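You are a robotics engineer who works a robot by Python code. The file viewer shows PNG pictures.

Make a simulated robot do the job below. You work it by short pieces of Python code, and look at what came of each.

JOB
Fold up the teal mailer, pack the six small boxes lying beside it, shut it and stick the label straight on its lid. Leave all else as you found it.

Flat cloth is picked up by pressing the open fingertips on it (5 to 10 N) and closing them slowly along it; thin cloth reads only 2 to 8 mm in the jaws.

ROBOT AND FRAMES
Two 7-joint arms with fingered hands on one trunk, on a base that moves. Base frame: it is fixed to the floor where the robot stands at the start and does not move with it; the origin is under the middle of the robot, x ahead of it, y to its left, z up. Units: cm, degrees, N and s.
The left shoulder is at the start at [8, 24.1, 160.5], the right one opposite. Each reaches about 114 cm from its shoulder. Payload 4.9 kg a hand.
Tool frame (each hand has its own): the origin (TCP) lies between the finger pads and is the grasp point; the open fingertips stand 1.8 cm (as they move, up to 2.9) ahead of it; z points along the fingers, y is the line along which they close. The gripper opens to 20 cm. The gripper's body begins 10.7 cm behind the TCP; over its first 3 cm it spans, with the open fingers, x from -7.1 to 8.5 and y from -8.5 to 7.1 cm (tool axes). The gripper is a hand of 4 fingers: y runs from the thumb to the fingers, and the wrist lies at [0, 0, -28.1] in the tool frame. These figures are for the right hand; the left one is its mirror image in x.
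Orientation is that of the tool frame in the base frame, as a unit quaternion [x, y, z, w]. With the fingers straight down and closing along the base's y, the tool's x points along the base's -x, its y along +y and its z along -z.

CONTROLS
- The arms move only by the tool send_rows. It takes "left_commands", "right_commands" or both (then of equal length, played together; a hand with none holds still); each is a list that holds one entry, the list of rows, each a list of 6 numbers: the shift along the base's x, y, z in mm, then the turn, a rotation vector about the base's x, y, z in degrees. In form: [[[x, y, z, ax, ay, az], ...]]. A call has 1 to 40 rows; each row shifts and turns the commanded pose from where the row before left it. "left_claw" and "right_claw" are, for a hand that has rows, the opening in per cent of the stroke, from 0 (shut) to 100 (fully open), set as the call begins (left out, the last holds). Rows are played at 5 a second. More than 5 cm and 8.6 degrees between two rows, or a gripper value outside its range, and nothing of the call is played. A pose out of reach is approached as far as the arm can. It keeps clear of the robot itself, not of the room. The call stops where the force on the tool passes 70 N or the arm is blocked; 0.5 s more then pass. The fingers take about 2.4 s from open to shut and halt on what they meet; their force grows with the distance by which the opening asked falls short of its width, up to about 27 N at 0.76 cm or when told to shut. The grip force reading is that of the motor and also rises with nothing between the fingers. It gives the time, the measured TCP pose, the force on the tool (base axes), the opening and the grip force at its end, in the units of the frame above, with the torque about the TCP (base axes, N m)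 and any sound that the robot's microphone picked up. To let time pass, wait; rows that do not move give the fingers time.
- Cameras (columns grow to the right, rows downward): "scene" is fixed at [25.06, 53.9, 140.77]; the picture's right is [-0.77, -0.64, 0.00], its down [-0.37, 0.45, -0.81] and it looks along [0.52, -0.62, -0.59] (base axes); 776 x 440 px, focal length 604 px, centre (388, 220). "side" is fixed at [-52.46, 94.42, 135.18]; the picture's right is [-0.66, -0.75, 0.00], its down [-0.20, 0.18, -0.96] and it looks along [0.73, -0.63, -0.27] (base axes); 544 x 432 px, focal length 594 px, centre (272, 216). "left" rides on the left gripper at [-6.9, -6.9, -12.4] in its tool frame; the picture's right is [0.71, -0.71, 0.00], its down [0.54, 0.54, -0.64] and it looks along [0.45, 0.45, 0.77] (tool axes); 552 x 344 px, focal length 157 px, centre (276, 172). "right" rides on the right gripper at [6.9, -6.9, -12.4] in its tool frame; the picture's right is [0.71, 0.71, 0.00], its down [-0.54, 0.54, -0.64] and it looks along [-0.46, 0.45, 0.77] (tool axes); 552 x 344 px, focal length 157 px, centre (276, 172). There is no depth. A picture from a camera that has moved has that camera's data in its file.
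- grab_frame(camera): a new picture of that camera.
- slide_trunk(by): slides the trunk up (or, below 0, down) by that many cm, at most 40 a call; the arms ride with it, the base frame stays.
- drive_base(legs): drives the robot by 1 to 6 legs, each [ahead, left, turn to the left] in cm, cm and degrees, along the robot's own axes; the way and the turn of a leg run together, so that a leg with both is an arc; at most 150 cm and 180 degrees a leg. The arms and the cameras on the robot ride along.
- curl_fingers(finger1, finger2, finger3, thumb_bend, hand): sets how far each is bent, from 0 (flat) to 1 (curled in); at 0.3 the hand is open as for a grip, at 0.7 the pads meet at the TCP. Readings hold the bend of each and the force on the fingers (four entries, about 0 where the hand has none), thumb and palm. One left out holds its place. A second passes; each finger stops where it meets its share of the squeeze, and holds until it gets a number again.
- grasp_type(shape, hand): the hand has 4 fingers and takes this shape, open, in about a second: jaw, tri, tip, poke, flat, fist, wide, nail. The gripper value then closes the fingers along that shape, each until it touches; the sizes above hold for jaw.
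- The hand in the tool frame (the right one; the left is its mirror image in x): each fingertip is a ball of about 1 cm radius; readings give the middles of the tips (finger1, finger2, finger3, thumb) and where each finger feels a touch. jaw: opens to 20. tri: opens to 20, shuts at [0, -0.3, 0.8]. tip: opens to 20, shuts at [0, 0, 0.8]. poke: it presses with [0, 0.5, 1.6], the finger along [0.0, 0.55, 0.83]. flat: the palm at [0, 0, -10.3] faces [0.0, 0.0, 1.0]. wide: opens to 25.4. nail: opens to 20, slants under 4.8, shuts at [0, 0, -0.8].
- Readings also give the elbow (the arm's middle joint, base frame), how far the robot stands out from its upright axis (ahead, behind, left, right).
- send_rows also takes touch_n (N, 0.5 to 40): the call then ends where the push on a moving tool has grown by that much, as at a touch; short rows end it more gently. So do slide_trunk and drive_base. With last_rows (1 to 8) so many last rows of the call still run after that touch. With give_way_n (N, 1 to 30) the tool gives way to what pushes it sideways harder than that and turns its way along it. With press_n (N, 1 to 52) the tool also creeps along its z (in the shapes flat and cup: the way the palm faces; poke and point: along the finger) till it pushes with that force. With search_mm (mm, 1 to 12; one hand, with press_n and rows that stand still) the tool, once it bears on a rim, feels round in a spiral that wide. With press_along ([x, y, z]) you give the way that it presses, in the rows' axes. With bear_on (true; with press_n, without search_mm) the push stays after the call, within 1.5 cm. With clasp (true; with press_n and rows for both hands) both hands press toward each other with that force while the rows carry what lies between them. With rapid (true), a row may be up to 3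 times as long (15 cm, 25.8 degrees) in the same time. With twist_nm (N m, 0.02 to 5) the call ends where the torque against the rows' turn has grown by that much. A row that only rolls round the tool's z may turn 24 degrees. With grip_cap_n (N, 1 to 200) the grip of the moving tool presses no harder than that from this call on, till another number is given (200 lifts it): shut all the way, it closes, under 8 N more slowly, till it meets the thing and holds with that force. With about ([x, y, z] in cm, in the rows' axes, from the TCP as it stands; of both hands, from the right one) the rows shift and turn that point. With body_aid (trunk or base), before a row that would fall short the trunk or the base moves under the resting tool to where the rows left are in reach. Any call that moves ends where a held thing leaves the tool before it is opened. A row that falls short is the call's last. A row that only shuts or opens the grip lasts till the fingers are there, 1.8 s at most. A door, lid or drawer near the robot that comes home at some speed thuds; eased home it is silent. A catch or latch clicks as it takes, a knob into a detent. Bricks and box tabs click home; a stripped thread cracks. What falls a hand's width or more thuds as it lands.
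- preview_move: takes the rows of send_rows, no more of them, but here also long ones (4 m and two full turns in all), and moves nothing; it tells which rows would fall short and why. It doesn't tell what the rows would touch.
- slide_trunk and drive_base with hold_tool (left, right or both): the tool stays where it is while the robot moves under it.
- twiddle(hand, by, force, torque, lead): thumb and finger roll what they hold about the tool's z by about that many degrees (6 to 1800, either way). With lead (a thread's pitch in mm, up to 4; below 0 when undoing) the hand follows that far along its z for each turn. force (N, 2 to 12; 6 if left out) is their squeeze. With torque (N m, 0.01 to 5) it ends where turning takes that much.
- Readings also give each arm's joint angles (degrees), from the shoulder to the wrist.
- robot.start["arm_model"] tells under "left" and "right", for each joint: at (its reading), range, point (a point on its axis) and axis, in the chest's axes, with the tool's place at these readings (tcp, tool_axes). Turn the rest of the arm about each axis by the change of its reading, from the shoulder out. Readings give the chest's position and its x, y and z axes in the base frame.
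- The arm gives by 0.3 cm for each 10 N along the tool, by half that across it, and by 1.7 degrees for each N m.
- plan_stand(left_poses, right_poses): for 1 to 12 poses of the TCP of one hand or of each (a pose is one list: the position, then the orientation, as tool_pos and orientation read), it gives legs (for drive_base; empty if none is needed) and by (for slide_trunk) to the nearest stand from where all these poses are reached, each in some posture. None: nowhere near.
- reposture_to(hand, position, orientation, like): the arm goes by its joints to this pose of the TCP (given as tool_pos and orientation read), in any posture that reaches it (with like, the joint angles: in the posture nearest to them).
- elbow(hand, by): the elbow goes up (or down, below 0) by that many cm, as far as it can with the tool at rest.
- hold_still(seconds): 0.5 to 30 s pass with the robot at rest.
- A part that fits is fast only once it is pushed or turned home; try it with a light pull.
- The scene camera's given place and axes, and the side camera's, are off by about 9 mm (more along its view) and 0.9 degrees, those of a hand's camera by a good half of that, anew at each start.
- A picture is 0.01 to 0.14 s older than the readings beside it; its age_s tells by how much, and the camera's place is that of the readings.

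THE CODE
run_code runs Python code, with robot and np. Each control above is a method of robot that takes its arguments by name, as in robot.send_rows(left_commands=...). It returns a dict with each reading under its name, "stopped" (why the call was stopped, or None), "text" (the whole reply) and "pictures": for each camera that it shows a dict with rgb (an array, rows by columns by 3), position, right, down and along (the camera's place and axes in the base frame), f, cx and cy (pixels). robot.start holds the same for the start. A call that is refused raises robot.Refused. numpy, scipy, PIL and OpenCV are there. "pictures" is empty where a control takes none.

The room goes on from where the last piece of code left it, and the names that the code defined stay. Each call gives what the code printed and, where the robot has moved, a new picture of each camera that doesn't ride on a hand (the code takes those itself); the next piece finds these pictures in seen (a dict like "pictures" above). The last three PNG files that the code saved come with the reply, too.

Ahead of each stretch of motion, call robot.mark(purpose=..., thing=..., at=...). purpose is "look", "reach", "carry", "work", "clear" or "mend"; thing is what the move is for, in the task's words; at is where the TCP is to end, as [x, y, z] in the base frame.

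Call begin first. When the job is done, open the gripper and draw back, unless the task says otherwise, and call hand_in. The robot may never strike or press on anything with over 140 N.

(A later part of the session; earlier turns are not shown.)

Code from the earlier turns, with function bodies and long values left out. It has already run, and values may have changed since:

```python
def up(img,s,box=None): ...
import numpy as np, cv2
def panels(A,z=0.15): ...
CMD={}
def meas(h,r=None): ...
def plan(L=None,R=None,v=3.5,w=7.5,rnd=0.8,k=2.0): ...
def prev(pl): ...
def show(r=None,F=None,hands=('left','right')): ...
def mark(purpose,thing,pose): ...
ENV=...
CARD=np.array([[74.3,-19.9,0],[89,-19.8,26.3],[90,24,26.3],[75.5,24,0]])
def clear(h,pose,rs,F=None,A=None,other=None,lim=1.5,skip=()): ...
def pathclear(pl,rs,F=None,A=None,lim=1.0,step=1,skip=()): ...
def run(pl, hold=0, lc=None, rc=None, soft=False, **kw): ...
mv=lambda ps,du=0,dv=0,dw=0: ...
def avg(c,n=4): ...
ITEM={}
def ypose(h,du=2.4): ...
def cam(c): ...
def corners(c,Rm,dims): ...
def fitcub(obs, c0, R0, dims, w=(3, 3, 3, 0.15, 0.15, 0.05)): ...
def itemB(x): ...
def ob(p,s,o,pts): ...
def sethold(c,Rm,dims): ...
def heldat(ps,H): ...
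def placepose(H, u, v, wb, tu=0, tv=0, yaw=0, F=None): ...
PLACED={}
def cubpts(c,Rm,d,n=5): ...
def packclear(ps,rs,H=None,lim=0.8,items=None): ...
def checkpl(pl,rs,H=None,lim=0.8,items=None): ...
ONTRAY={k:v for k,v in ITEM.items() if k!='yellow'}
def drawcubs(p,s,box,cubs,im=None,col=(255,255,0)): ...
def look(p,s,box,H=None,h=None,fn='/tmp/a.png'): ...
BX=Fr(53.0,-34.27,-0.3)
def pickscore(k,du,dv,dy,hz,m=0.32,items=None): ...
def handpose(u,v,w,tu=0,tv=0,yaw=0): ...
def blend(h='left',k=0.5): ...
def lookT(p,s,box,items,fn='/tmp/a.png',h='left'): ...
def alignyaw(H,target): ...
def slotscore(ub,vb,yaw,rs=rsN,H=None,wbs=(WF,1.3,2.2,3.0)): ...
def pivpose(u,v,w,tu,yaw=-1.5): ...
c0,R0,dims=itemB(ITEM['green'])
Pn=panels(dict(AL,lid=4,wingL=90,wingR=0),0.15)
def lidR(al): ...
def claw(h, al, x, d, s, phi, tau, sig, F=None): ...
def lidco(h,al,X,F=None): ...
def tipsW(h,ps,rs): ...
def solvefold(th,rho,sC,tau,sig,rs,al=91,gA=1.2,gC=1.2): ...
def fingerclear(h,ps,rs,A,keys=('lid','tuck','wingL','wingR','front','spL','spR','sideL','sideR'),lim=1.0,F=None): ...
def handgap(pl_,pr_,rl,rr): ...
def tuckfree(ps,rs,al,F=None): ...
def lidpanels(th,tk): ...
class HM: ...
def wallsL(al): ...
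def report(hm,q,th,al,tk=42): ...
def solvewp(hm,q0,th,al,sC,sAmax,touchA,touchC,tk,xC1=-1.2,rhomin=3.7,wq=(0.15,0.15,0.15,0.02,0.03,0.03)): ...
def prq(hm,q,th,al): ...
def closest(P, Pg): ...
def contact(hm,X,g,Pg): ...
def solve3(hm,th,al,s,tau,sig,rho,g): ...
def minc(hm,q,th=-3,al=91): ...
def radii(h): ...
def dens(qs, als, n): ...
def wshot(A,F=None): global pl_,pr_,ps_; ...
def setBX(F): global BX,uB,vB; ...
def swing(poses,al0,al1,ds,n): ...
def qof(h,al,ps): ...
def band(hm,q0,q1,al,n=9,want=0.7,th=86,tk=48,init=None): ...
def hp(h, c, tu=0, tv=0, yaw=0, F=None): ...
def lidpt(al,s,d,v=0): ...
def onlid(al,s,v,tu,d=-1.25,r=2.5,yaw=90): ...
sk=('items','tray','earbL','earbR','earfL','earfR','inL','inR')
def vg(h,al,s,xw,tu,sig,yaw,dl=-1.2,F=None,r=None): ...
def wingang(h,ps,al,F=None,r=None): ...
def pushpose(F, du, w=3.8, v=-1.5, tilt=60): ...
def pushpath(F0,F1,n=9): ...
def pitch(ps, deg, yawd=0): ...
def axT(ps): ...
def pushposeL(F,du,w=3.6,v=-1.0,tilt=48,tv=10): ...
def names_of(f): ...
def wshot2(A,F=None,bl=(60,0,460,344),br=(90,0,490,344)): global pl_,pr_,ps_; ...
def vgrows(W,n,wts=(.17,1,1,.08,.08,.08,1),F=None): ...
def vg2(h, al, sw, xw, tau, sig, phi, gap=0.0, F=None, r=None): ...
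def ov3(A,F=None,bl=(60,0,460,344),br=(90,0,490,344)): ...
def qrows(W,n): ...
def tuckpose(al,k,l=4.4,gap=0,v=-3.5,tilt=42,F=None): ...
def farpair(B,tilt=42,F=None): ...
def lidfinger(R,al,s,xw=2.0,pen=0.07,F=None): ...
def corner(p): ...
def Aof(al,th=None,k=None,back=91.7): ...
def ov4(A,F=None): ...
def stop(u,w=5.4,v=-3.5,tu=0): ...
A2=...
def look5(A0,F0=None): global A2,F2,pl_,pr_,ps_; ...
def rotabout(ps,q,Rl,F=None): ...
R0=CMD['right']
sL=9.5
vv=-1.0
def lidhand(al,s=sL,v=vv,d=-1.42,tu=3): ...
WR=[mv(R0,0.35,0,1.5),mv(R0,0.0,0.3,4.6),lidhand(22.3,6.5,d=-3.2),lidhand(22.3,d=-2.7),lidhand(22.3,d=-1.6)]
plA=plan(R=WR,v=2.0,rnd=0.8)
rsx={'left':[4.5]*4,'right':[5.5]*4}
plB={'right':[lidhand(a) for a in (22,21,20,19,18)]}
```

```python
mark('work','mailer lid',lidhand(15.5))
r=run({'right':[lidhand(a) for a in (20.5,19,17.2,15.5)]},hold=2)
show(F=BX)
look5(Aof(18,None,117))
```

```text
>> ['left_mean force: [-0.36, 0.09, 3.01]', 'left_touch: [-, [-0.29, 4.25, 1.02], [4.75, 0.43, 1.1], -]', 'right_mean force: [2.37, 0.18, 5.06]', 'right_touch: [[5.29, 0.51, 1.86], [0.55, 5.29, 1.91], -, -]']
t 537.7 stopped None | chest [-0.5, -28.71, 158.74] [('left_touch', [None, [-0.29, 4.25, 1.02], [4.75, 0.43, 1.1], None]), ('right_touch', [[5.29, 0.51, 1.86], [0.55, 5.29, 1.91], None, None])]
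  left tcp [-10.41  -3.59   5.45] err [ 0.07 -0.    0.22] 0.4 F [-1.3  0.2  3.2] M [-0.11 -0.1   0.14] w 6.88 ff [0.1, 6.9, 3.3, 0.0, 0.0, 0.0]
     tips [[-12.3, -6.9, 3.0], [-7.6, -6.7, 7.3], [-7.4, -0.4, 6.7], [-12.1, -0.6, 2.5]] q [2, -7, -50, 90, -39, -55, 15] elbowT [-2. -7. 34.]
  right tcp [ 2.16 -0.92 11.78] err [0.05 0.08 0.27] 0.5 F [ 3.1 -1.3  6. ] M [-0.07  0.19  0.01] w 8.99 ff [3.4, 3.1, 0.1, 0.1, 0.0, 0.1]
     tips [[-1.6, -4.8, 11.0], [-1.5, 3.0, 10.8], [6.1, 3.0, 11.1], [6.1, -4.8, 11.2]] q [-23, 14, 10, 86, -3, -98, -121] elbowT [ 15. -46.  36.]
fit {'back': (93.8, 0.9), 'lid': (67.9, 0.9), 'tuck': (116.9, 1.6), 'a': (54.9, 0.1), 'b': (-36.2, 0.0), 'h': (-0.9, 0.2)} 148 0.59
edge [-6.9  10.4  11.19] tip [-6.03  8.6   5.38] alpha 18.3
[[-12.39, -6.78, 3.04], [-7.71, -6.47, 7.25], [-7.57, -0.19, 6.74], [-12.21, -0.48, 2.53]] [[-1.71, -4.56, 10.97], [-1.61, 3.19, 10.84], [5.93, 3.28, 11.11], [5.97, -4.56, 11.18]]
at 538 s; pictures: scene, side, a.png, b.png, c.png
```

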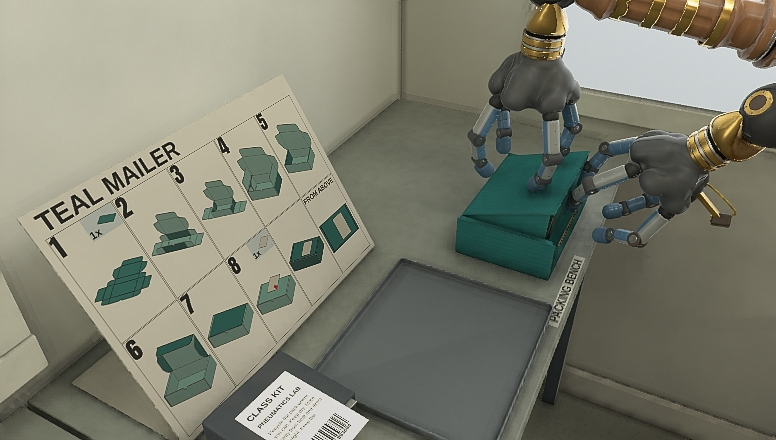

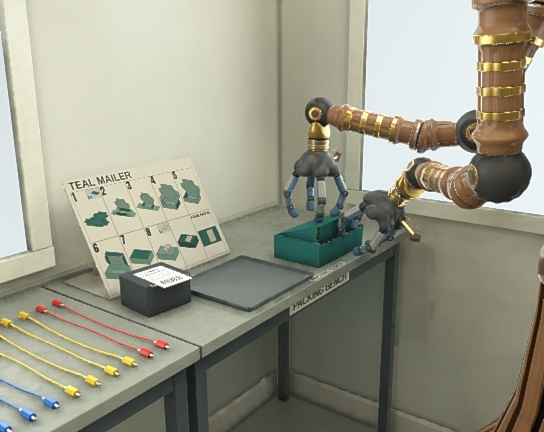

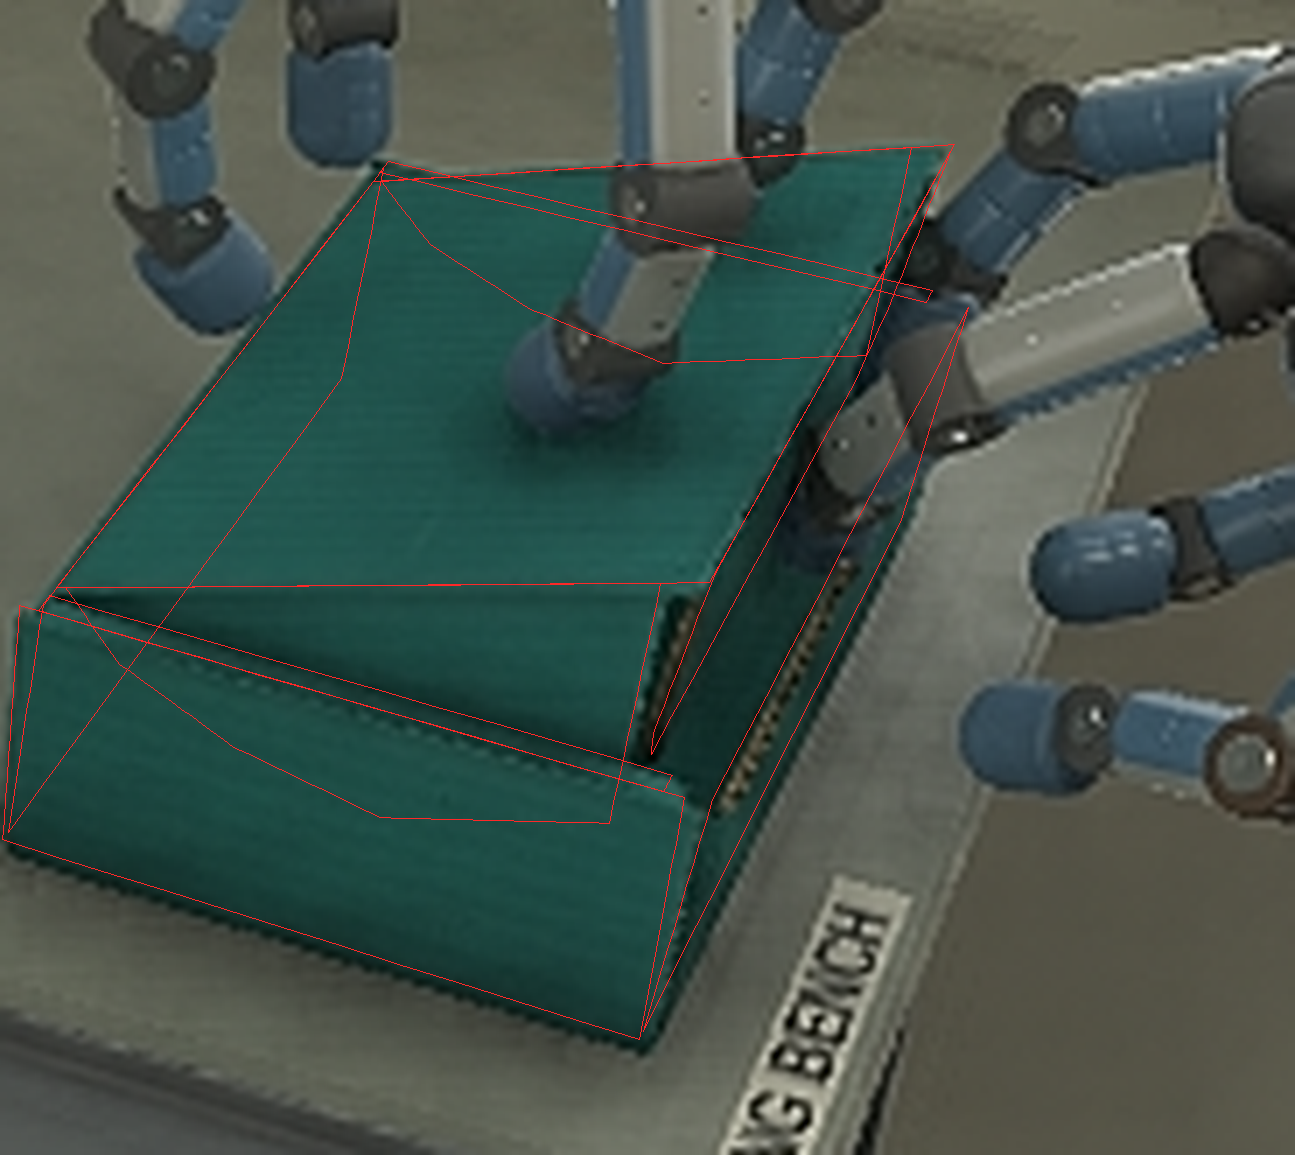

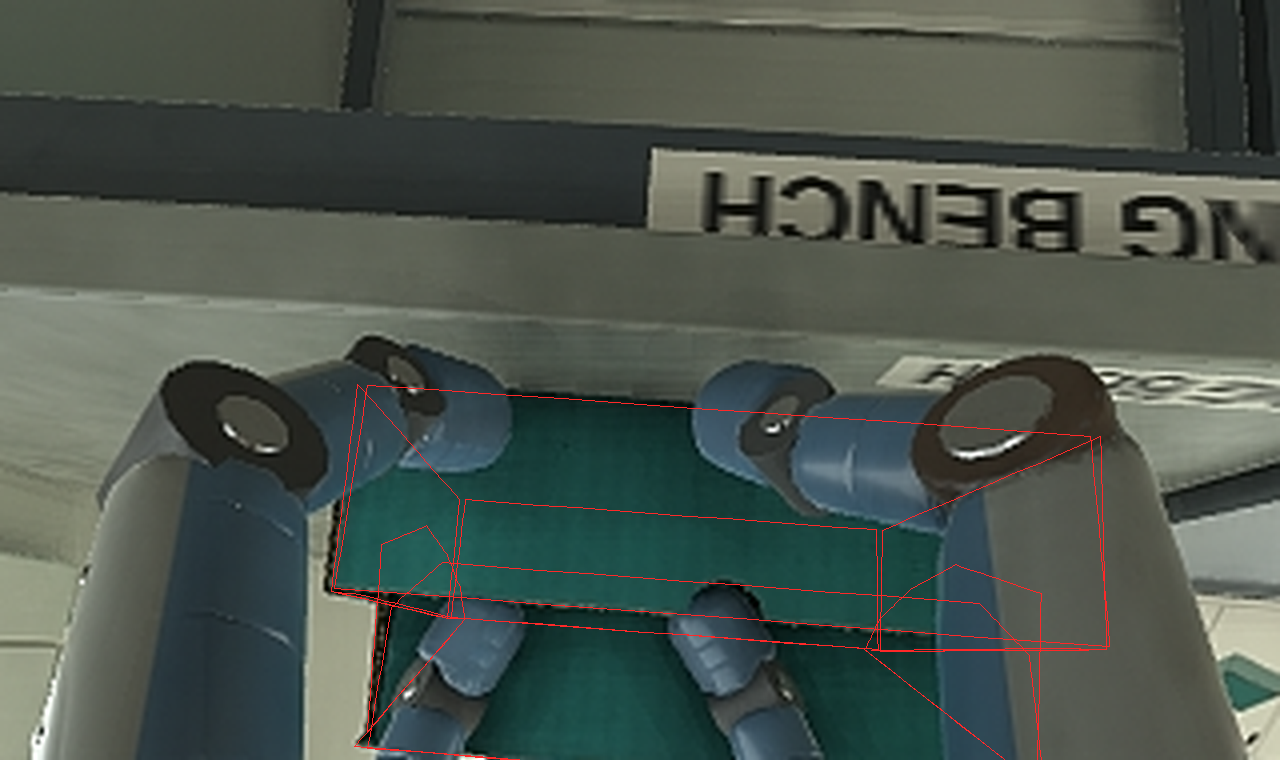

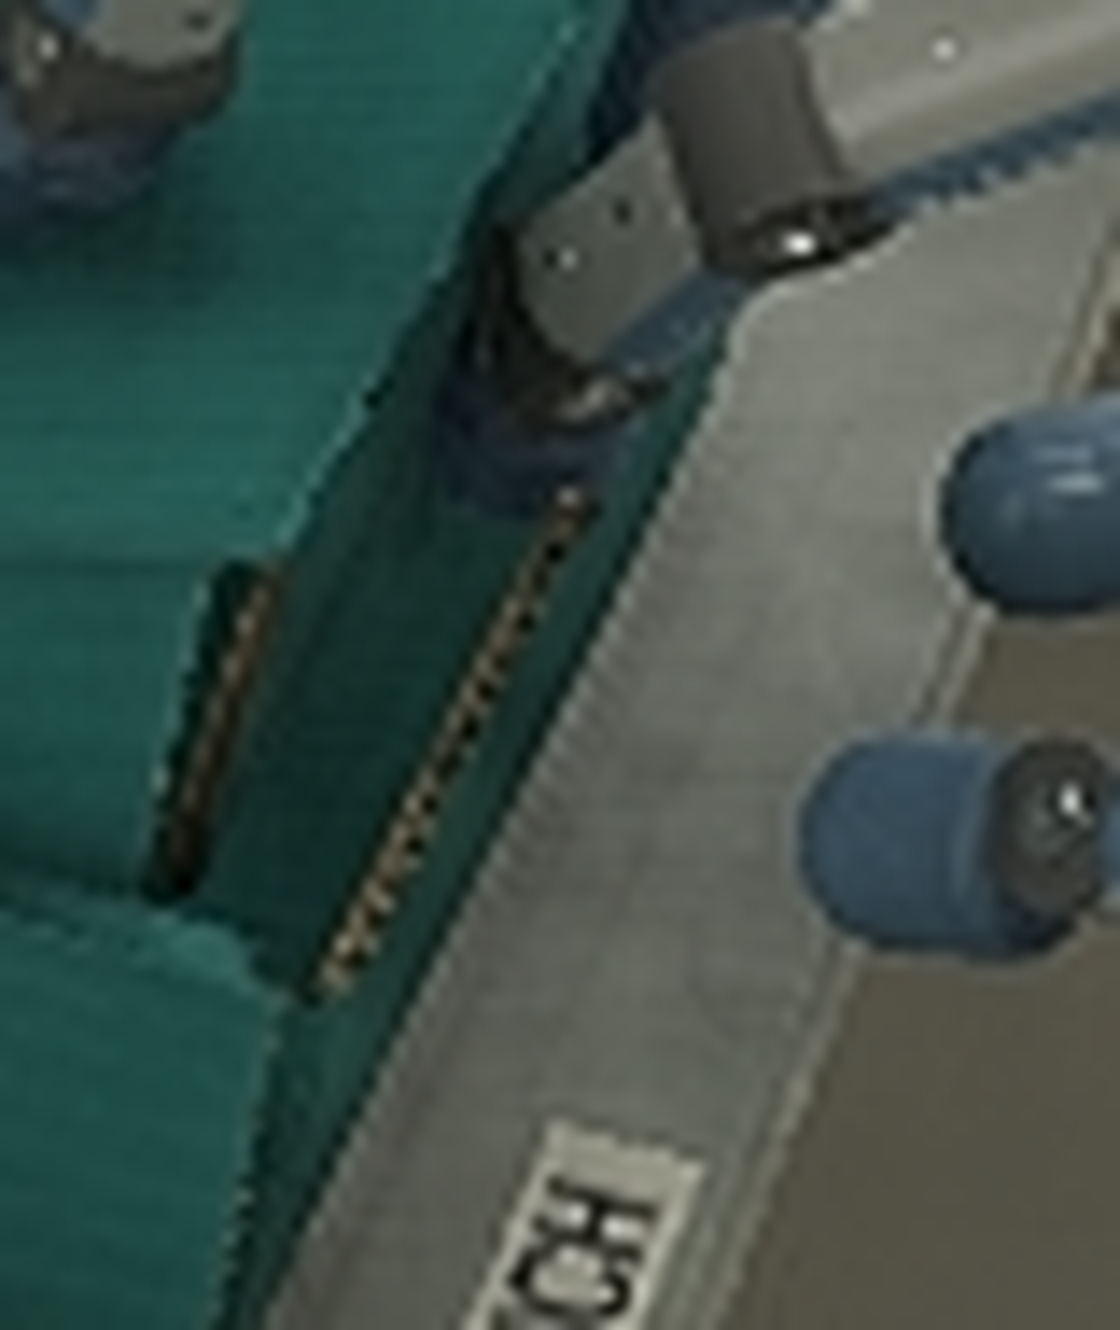

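```python
L0=CMD['left']
Lr=[mv(L0,-0.1,0,0.55),mv(L0,-0.45,0,0.95),mv(L0,-1.2,0,1.25),mv(L0,-2.4,0.1,1.6),mv(L0,-3.6,0.3,2.0),mv(L0,-4.6,0.6,2.4),mv(L0,-5.3,0.9,2.7),mv(L0,-5.6,1.0,2.8)]
als=[15.4,15.2,14.7,13.4,11.4,9.0,6.5,4.0,2.0,0.5,-0.7,-1.5]
Rr=[lidhand(a,s=9.5-0.38*(15.5-a)/18) for a in als]
Lr=Lr+[Lr[-1]]*(len(Rr)-len(Lr))
pl={'left':Lr,'right':Rr}
pathclear({'left':Lr},rsx,BX,lambda i:Aof(max(als[i]+2.5,0),87,min(117,als[i]+92.5),93.3),lim=0.6,skip=sk)
mark('work','mailer lid',Rr[-1])
r=run(pl,hold=2,touch_n=16)
show(F=BX)
look5(Aof(1,None,90))
```

```text
0 l {'tuck': (-0.3, 'f3tip'), 'front': (-0.6, 'f3tip')}
1 l {'tuck': (0.0, 'f3tip'), 'front': (-0.2, 'f3tip')}
2 l {'front': (0.3, 'f3tip')}
  >> ['left_mean force: [0.22, 0.31, 0.21]', 'right_mean force: [-0.34, -0.09, 2.81]', 'right_touch: [-, [0.58, 5.52, 1.99], -, -]']
t 541.9 stopped None | chest [-0.55, -28.73, 158.74] [('right_touch', [None, [0.58, 5.52, 1.99], None, None])]
  left tcp [-15.92  -2.58   8.06] err [0.16 0.   0.03] 0.4 F [ 0.7 -0.7  0.1] M [0.03 0.04 0.01] w 6.85 ff [0.0, 0.0, 0.0, 0.0, 0.0, 0.0]
     tips [[-17.8, -5.9, 5.6], [-13.1, -5.7, 9.8], [-12.9, 0.6, 9.4], [-17.6, 0.4, 5.2]] q [0, -16, -46, 98, -42, -56, 10] elbowT [-9. -7. 35.]
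  right tcp [ 1.73 -0.97  9.03] err [0.02 0.03 0.25] 0.4 F [-0.6 -0.3  2.2] M [0.13 0.12 0.02] w 8.91 ff [0.0, 2.6, 0.1, 0.1, 0.0, 0.0]
     tips [[-2.1, -4.8, 8.1], [-2.1, 2.8, 7.9], [5.7, 3.0, 8.4], [5.6, -4.9, 8.4]] q [-23, 13, 9, 84, -3, -94, -121] elbowT [ 14. -47.  36.]
fit {'back': (93.1, 0.9), 'lid': (84.4, 1.0), 'tuck': (103.1, 2.7), 'a': (54.7, 0.1), 'b': (-36.1, 0.0), 'h': (-0.7, 0.2)} 150 0.64
edge [-7.54 10.4   7.24] tip [-6.46  8.6   1.47] alpha 2.5
[[-17.76, -5.79, 5.63], [-13.08, -5.54, 9.84], [-12.88, 0.74, 9.35], [-17.54, 0.52, 5.16]] [[-2.01, -4.6, 8.07], [-2.1, 2.98, 7.93], [5.69, 3.16, 8.38], [5.71, -4.67, 8.42]]
at 542 s; pictures: scene, side, a.png, b.png, c.png
```

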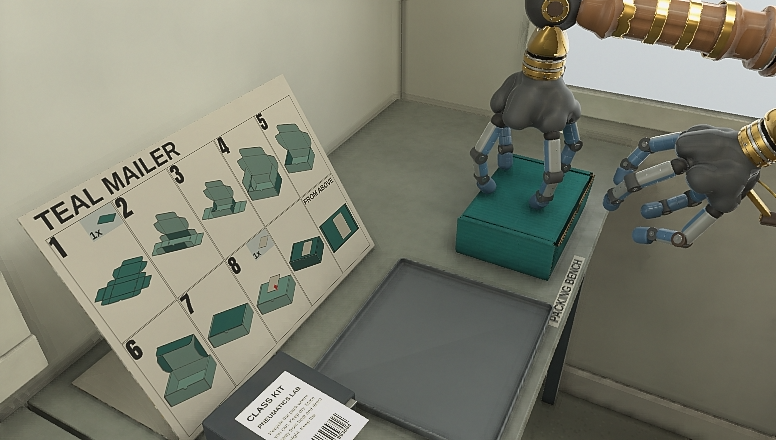

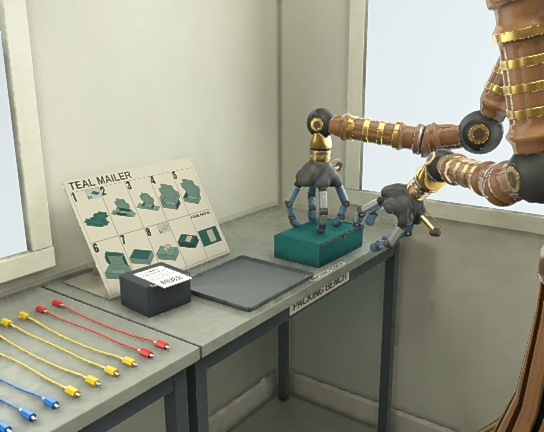

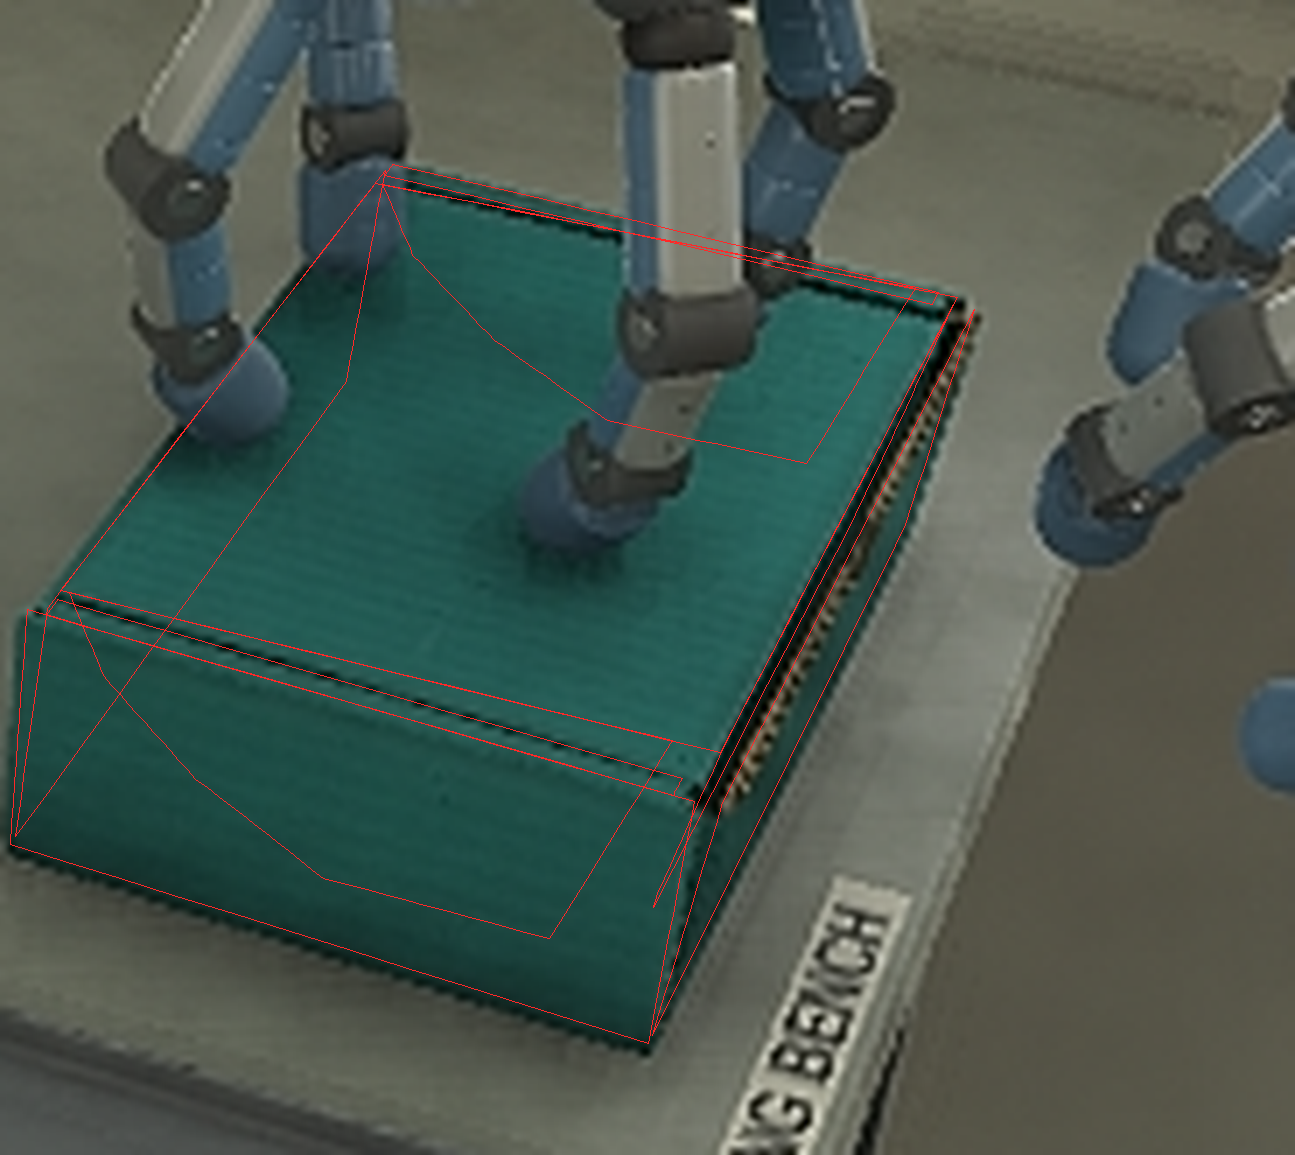

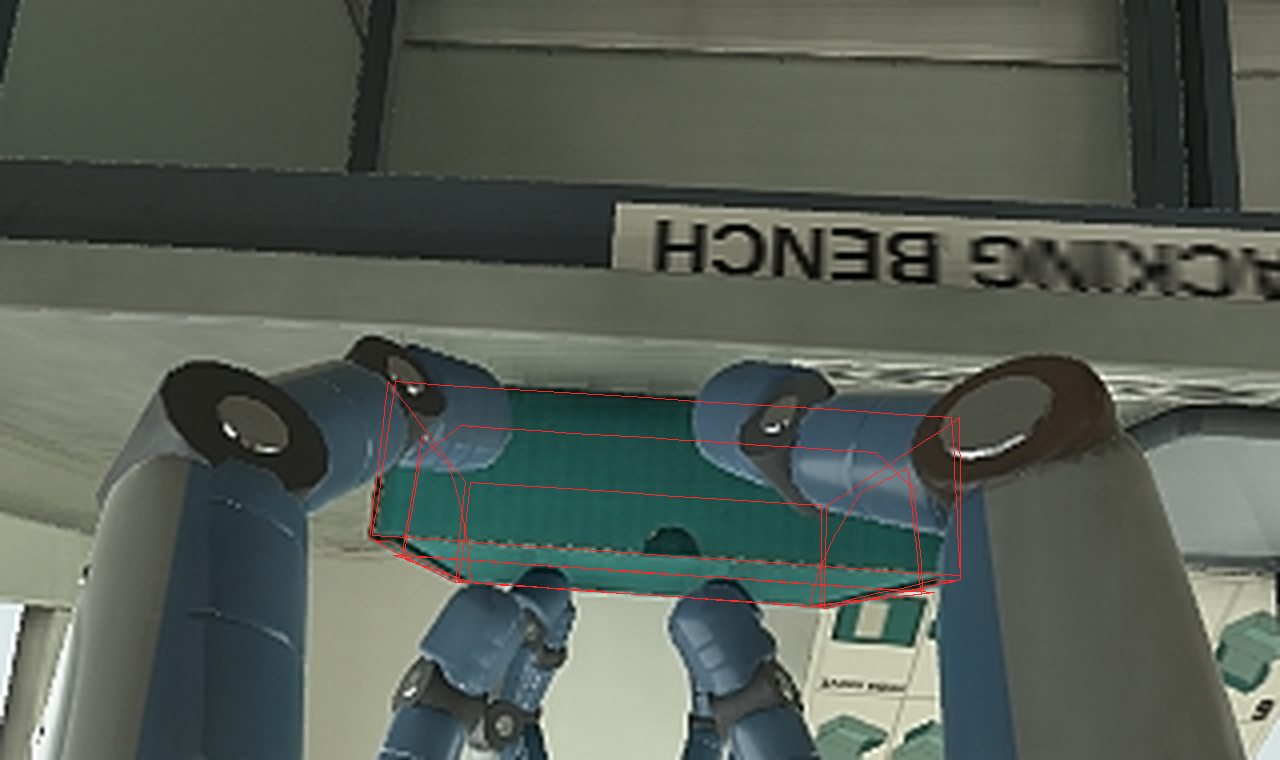

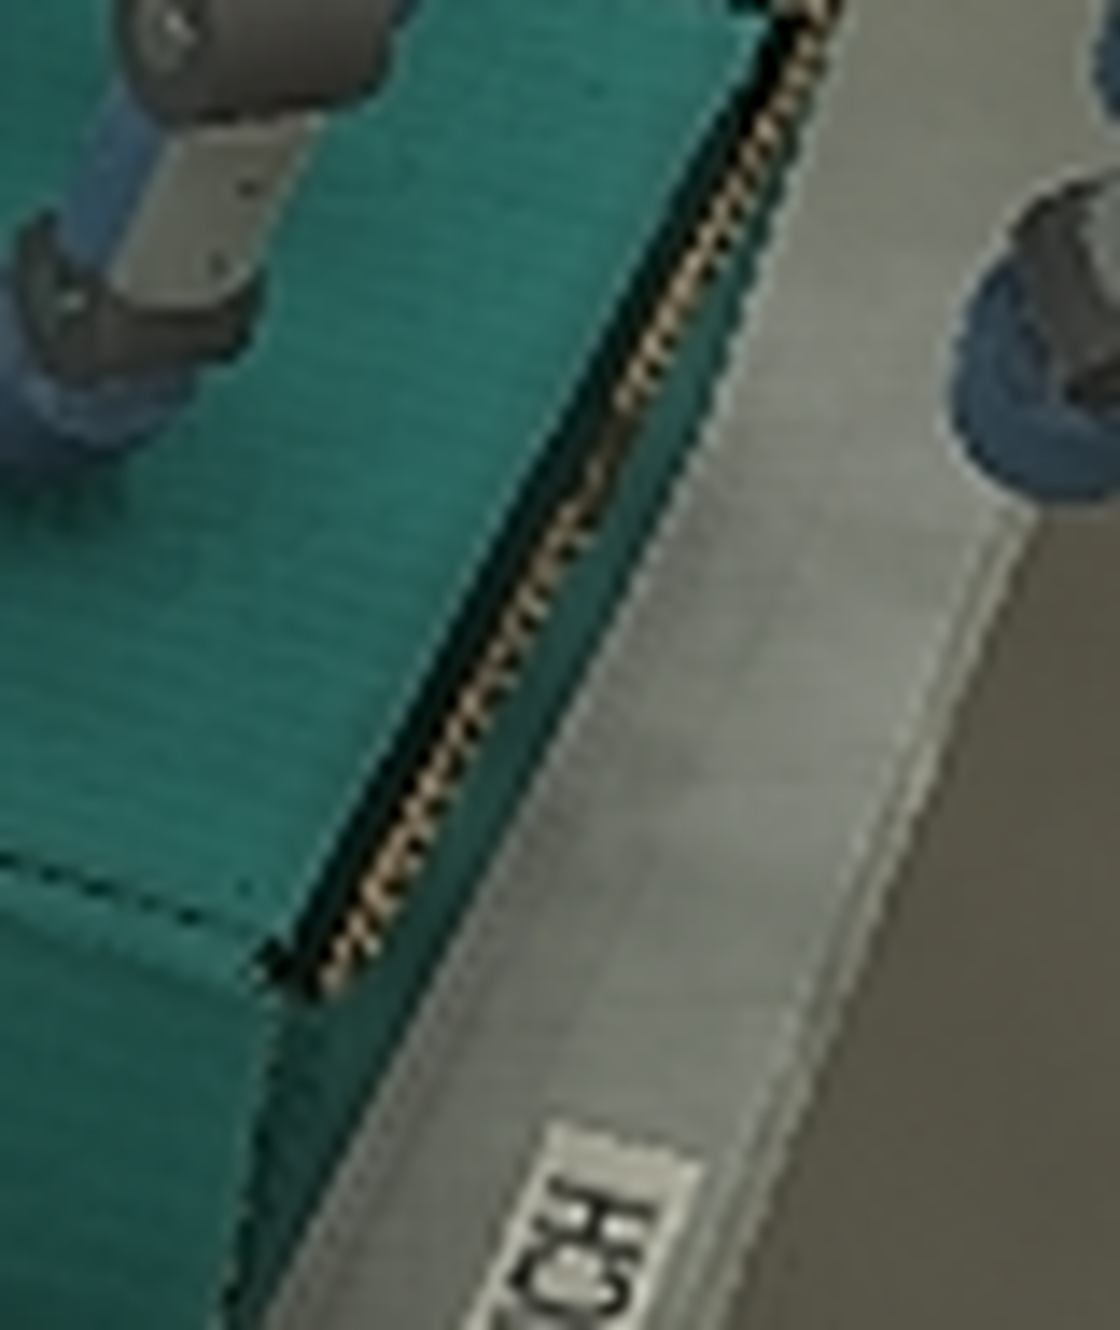

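```python
R0=CMD['right']
pl={'right':[mv(R0,0,0,-d) for d in (0.2,0.4,0.6,0.75)]}
mark('work','mailer lid',pl['right'][-1])
r=run(pl,hold=2,touch_n=9)
print(r['stopped'], r.get('sound'), [k for k in r if 'sound' in k or 'heard' in k])
show(F=BX)
pl_=avg('left',3); pr_=avg('right',3); ps_=avg('scene',4)
up(ps_['rgb'],8,(445,140,605,290)).save('/tmp/a.png')
up(pr_['rgb'],3,(100,40,450,344)).save('/tmp/b.png')
up(pl_['rgb'],6,(180,130,400,250)).save('/tmp/c.png')
```

```text
>> ['right_touch: [-, [0.48, 5.41, 2.01], -, -]', "stopped in row 5 (right hand): the force on the tool changed by as much as was asked; the commanded pose now lies on the row's line, as far along as the tool got"]
stopped in row 5 (right hand): the force on the tool changed by as much as was asked; the commanded pose now lies on the row's line, as far along as the tool got None []
t 543.3 stopped stopped in row 5 (right hand): the force on the tool changed by as much as was asked; the commanded pose now lies on the row's line, as far along as the tool got | chest [-0.48, -28.71, 158.73] [('right_touch', [None, [0.48, 5.41, 2.01], None, None])]
  left tcp [-15.9   -2.58   8.06] err [0.19 0.01 0.03] 0.4 F [-0.2 -0.3 -0.5] M [ 0.01 -0.01  0.04] w 6.85 ff [0.0, 0.0, 0.0, 0.1, 0.1, 0.1]
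     tips [[-17.8, -5.9, 5.6], [-13.1, -5.7, 9.8], [-12.9, 0.6, 9.4], [-17.6, 0.4, 5.2]] q [0, -16, -46, 98, -42, -56, 10] elbowT [-9. -7. 35.]
  right tcp [ 1.67 -0.87  8.71] err [0. 0. 0.] 0.0 F [1.  0.2 0.9] M [ 0.01  0.01 -0.04] w 8.94 ff [0.0, 0.7, 0.0, 0.0, 0.0, 0.0]
     tips [[-2.2, -4.7, 7.8], [-2.1, 3.0, 7.8], [5.5, 3.0, 8.1], [5.6, -4.8, 8.0]] q [-23, 14, 9, 83, -3, -94, -121] elbowT [ 15. -47.  36.]
at 543 s; pictures: scene, side, a.png, b.png, c.png
```

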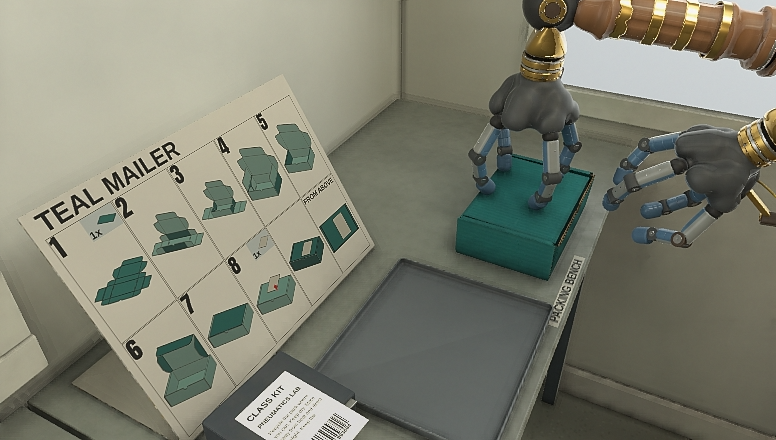

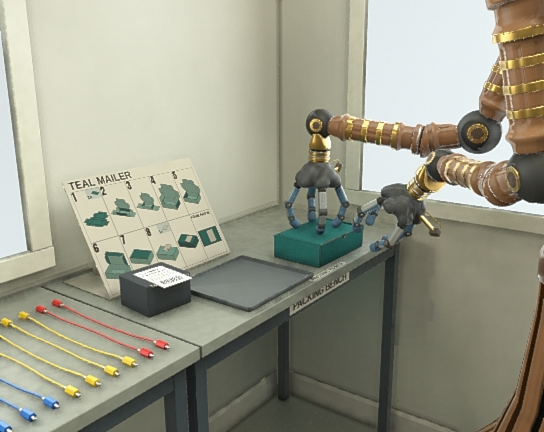

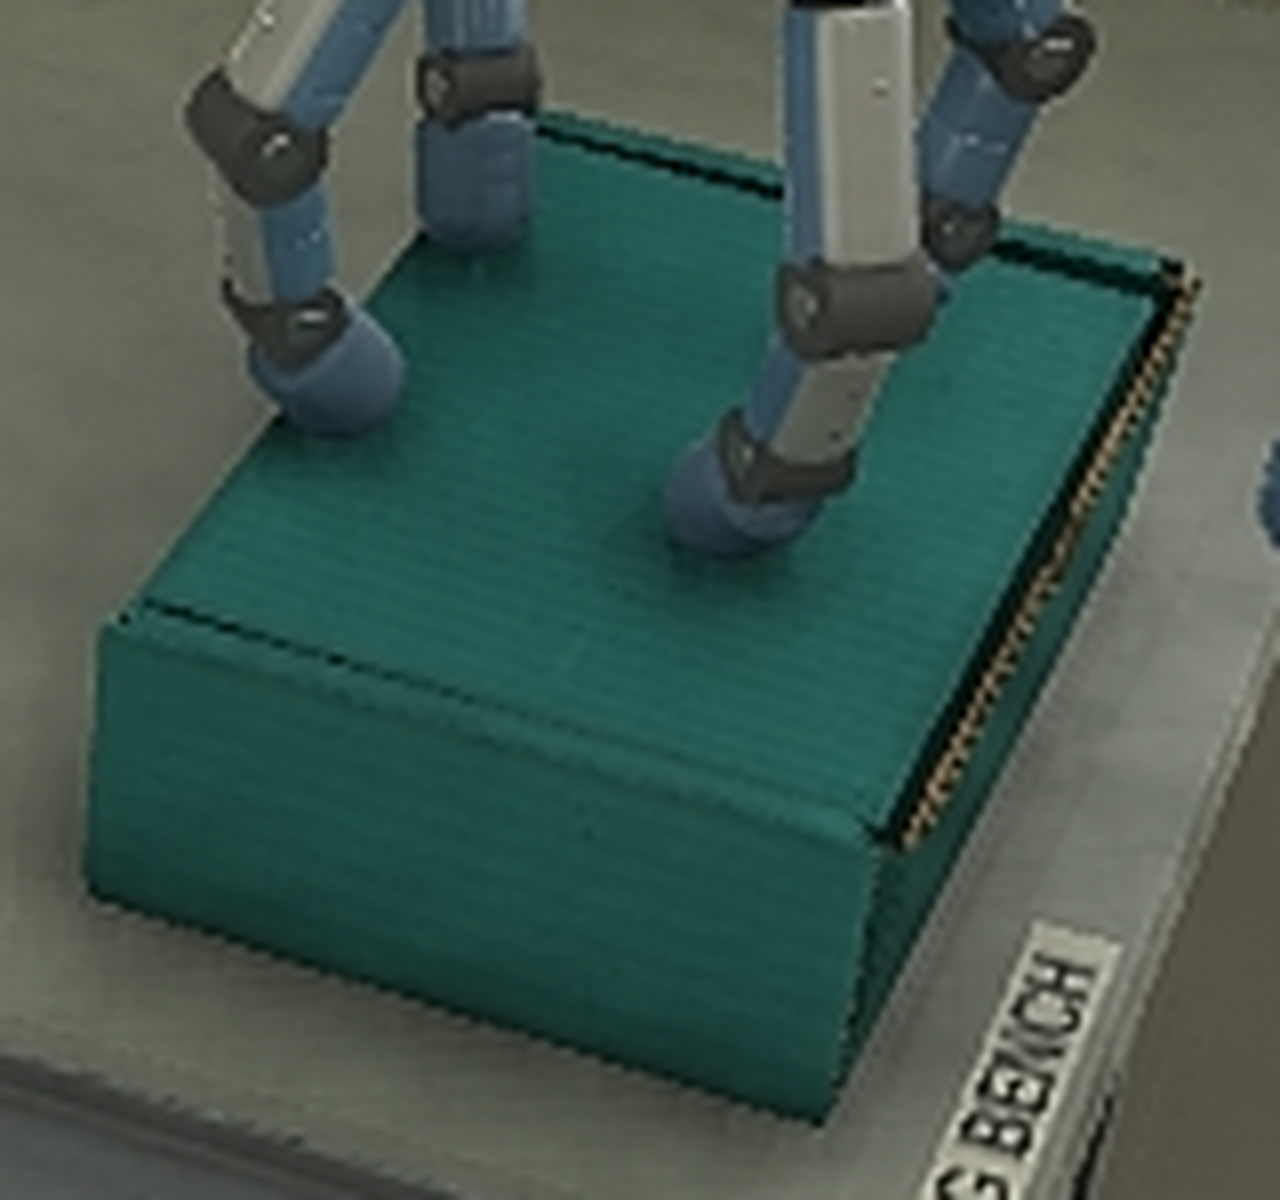

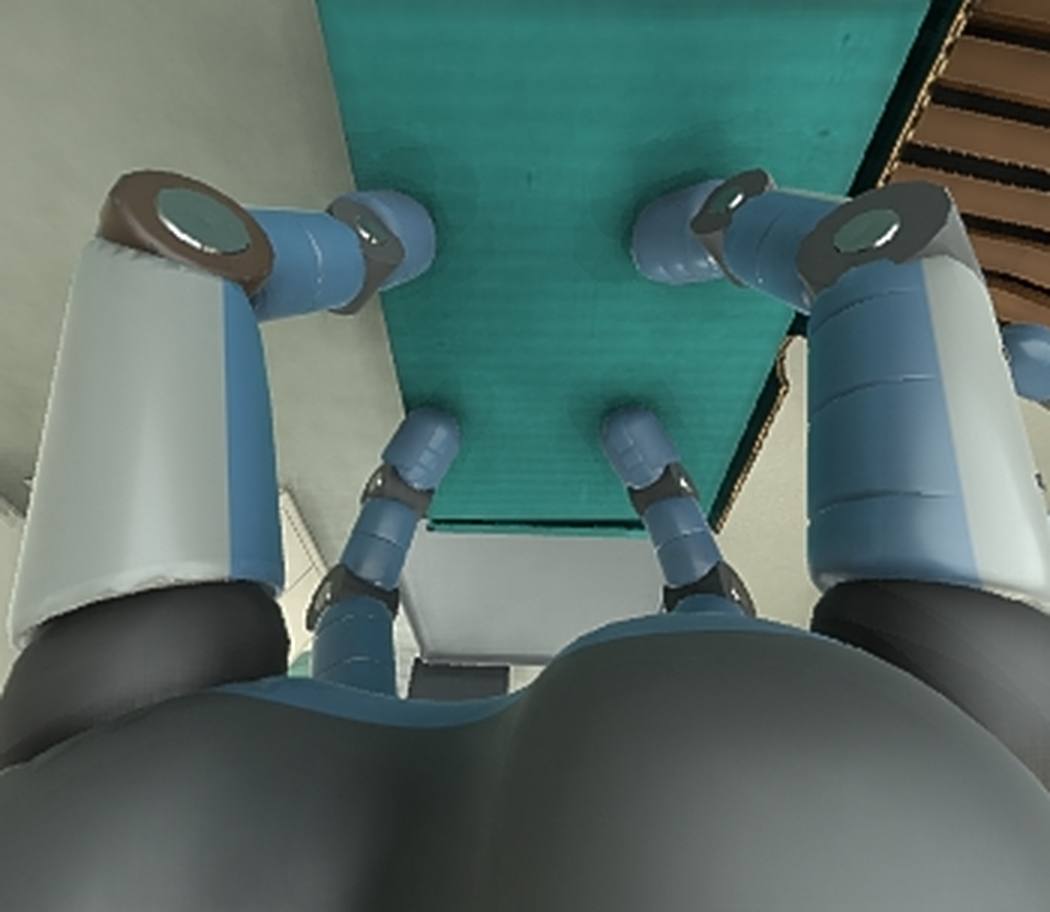

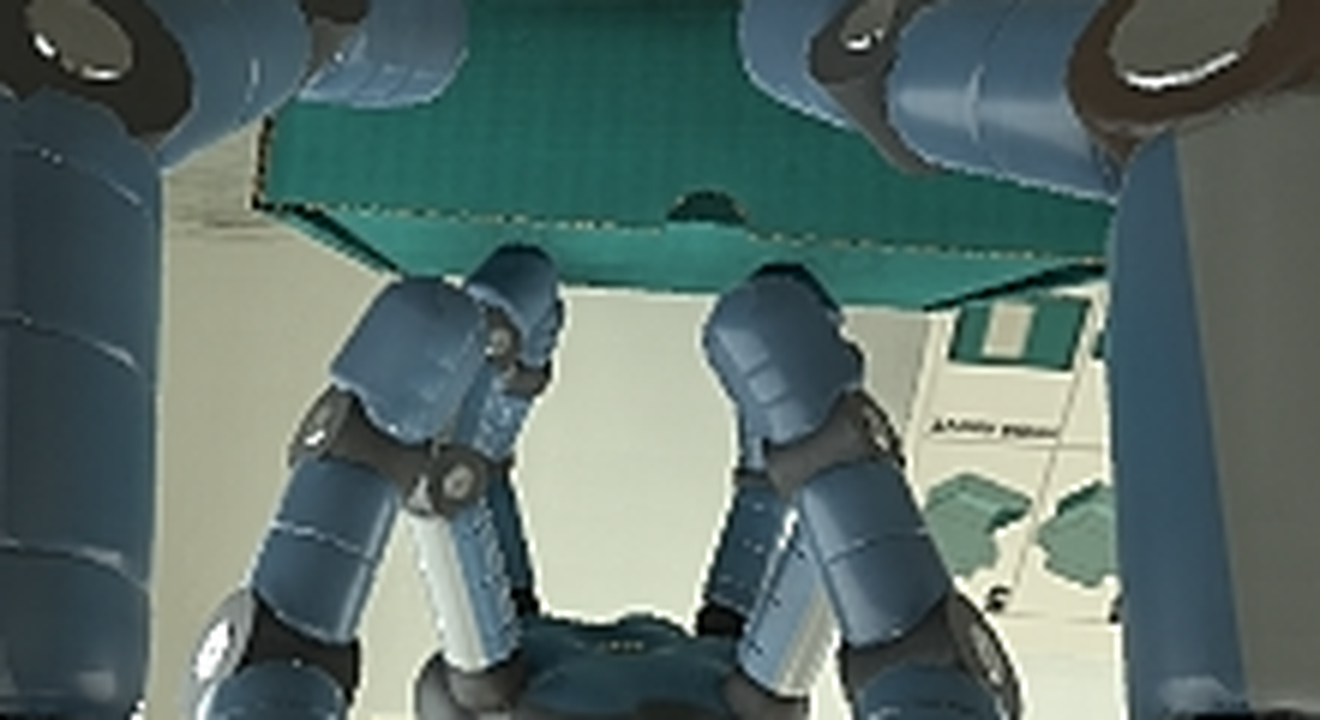

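```python
sc=avg('scene',12); sd=avg('side',12)
up(sc['rgb'],9,(235,170,375,325)).save('/tmp/a.png')
up(sc['rgb'],7,(190,340,380,440)).save('/tmp/b.png')
up(sd['rgb'],12,(110,255,210,325)).save('/tmp/c.png')
print(CARD, ENV['disp'])
print(sc['position'],sd['position'])
```

```text
[[ 74.3 -19.9   0. ]
 [ 89.  -19.8  26.3]
 [ 90.   24.   26.3]
 [ 75.5  24.    0. ]] ([53, 9, 0], [69, 26, 7.5])
[ 25.56061737  53.91715615 139.4567996 ] [-52.39011383  93.71865258 135.36192263]
at 543 s; pictures: a.png, b.png, c.png
```

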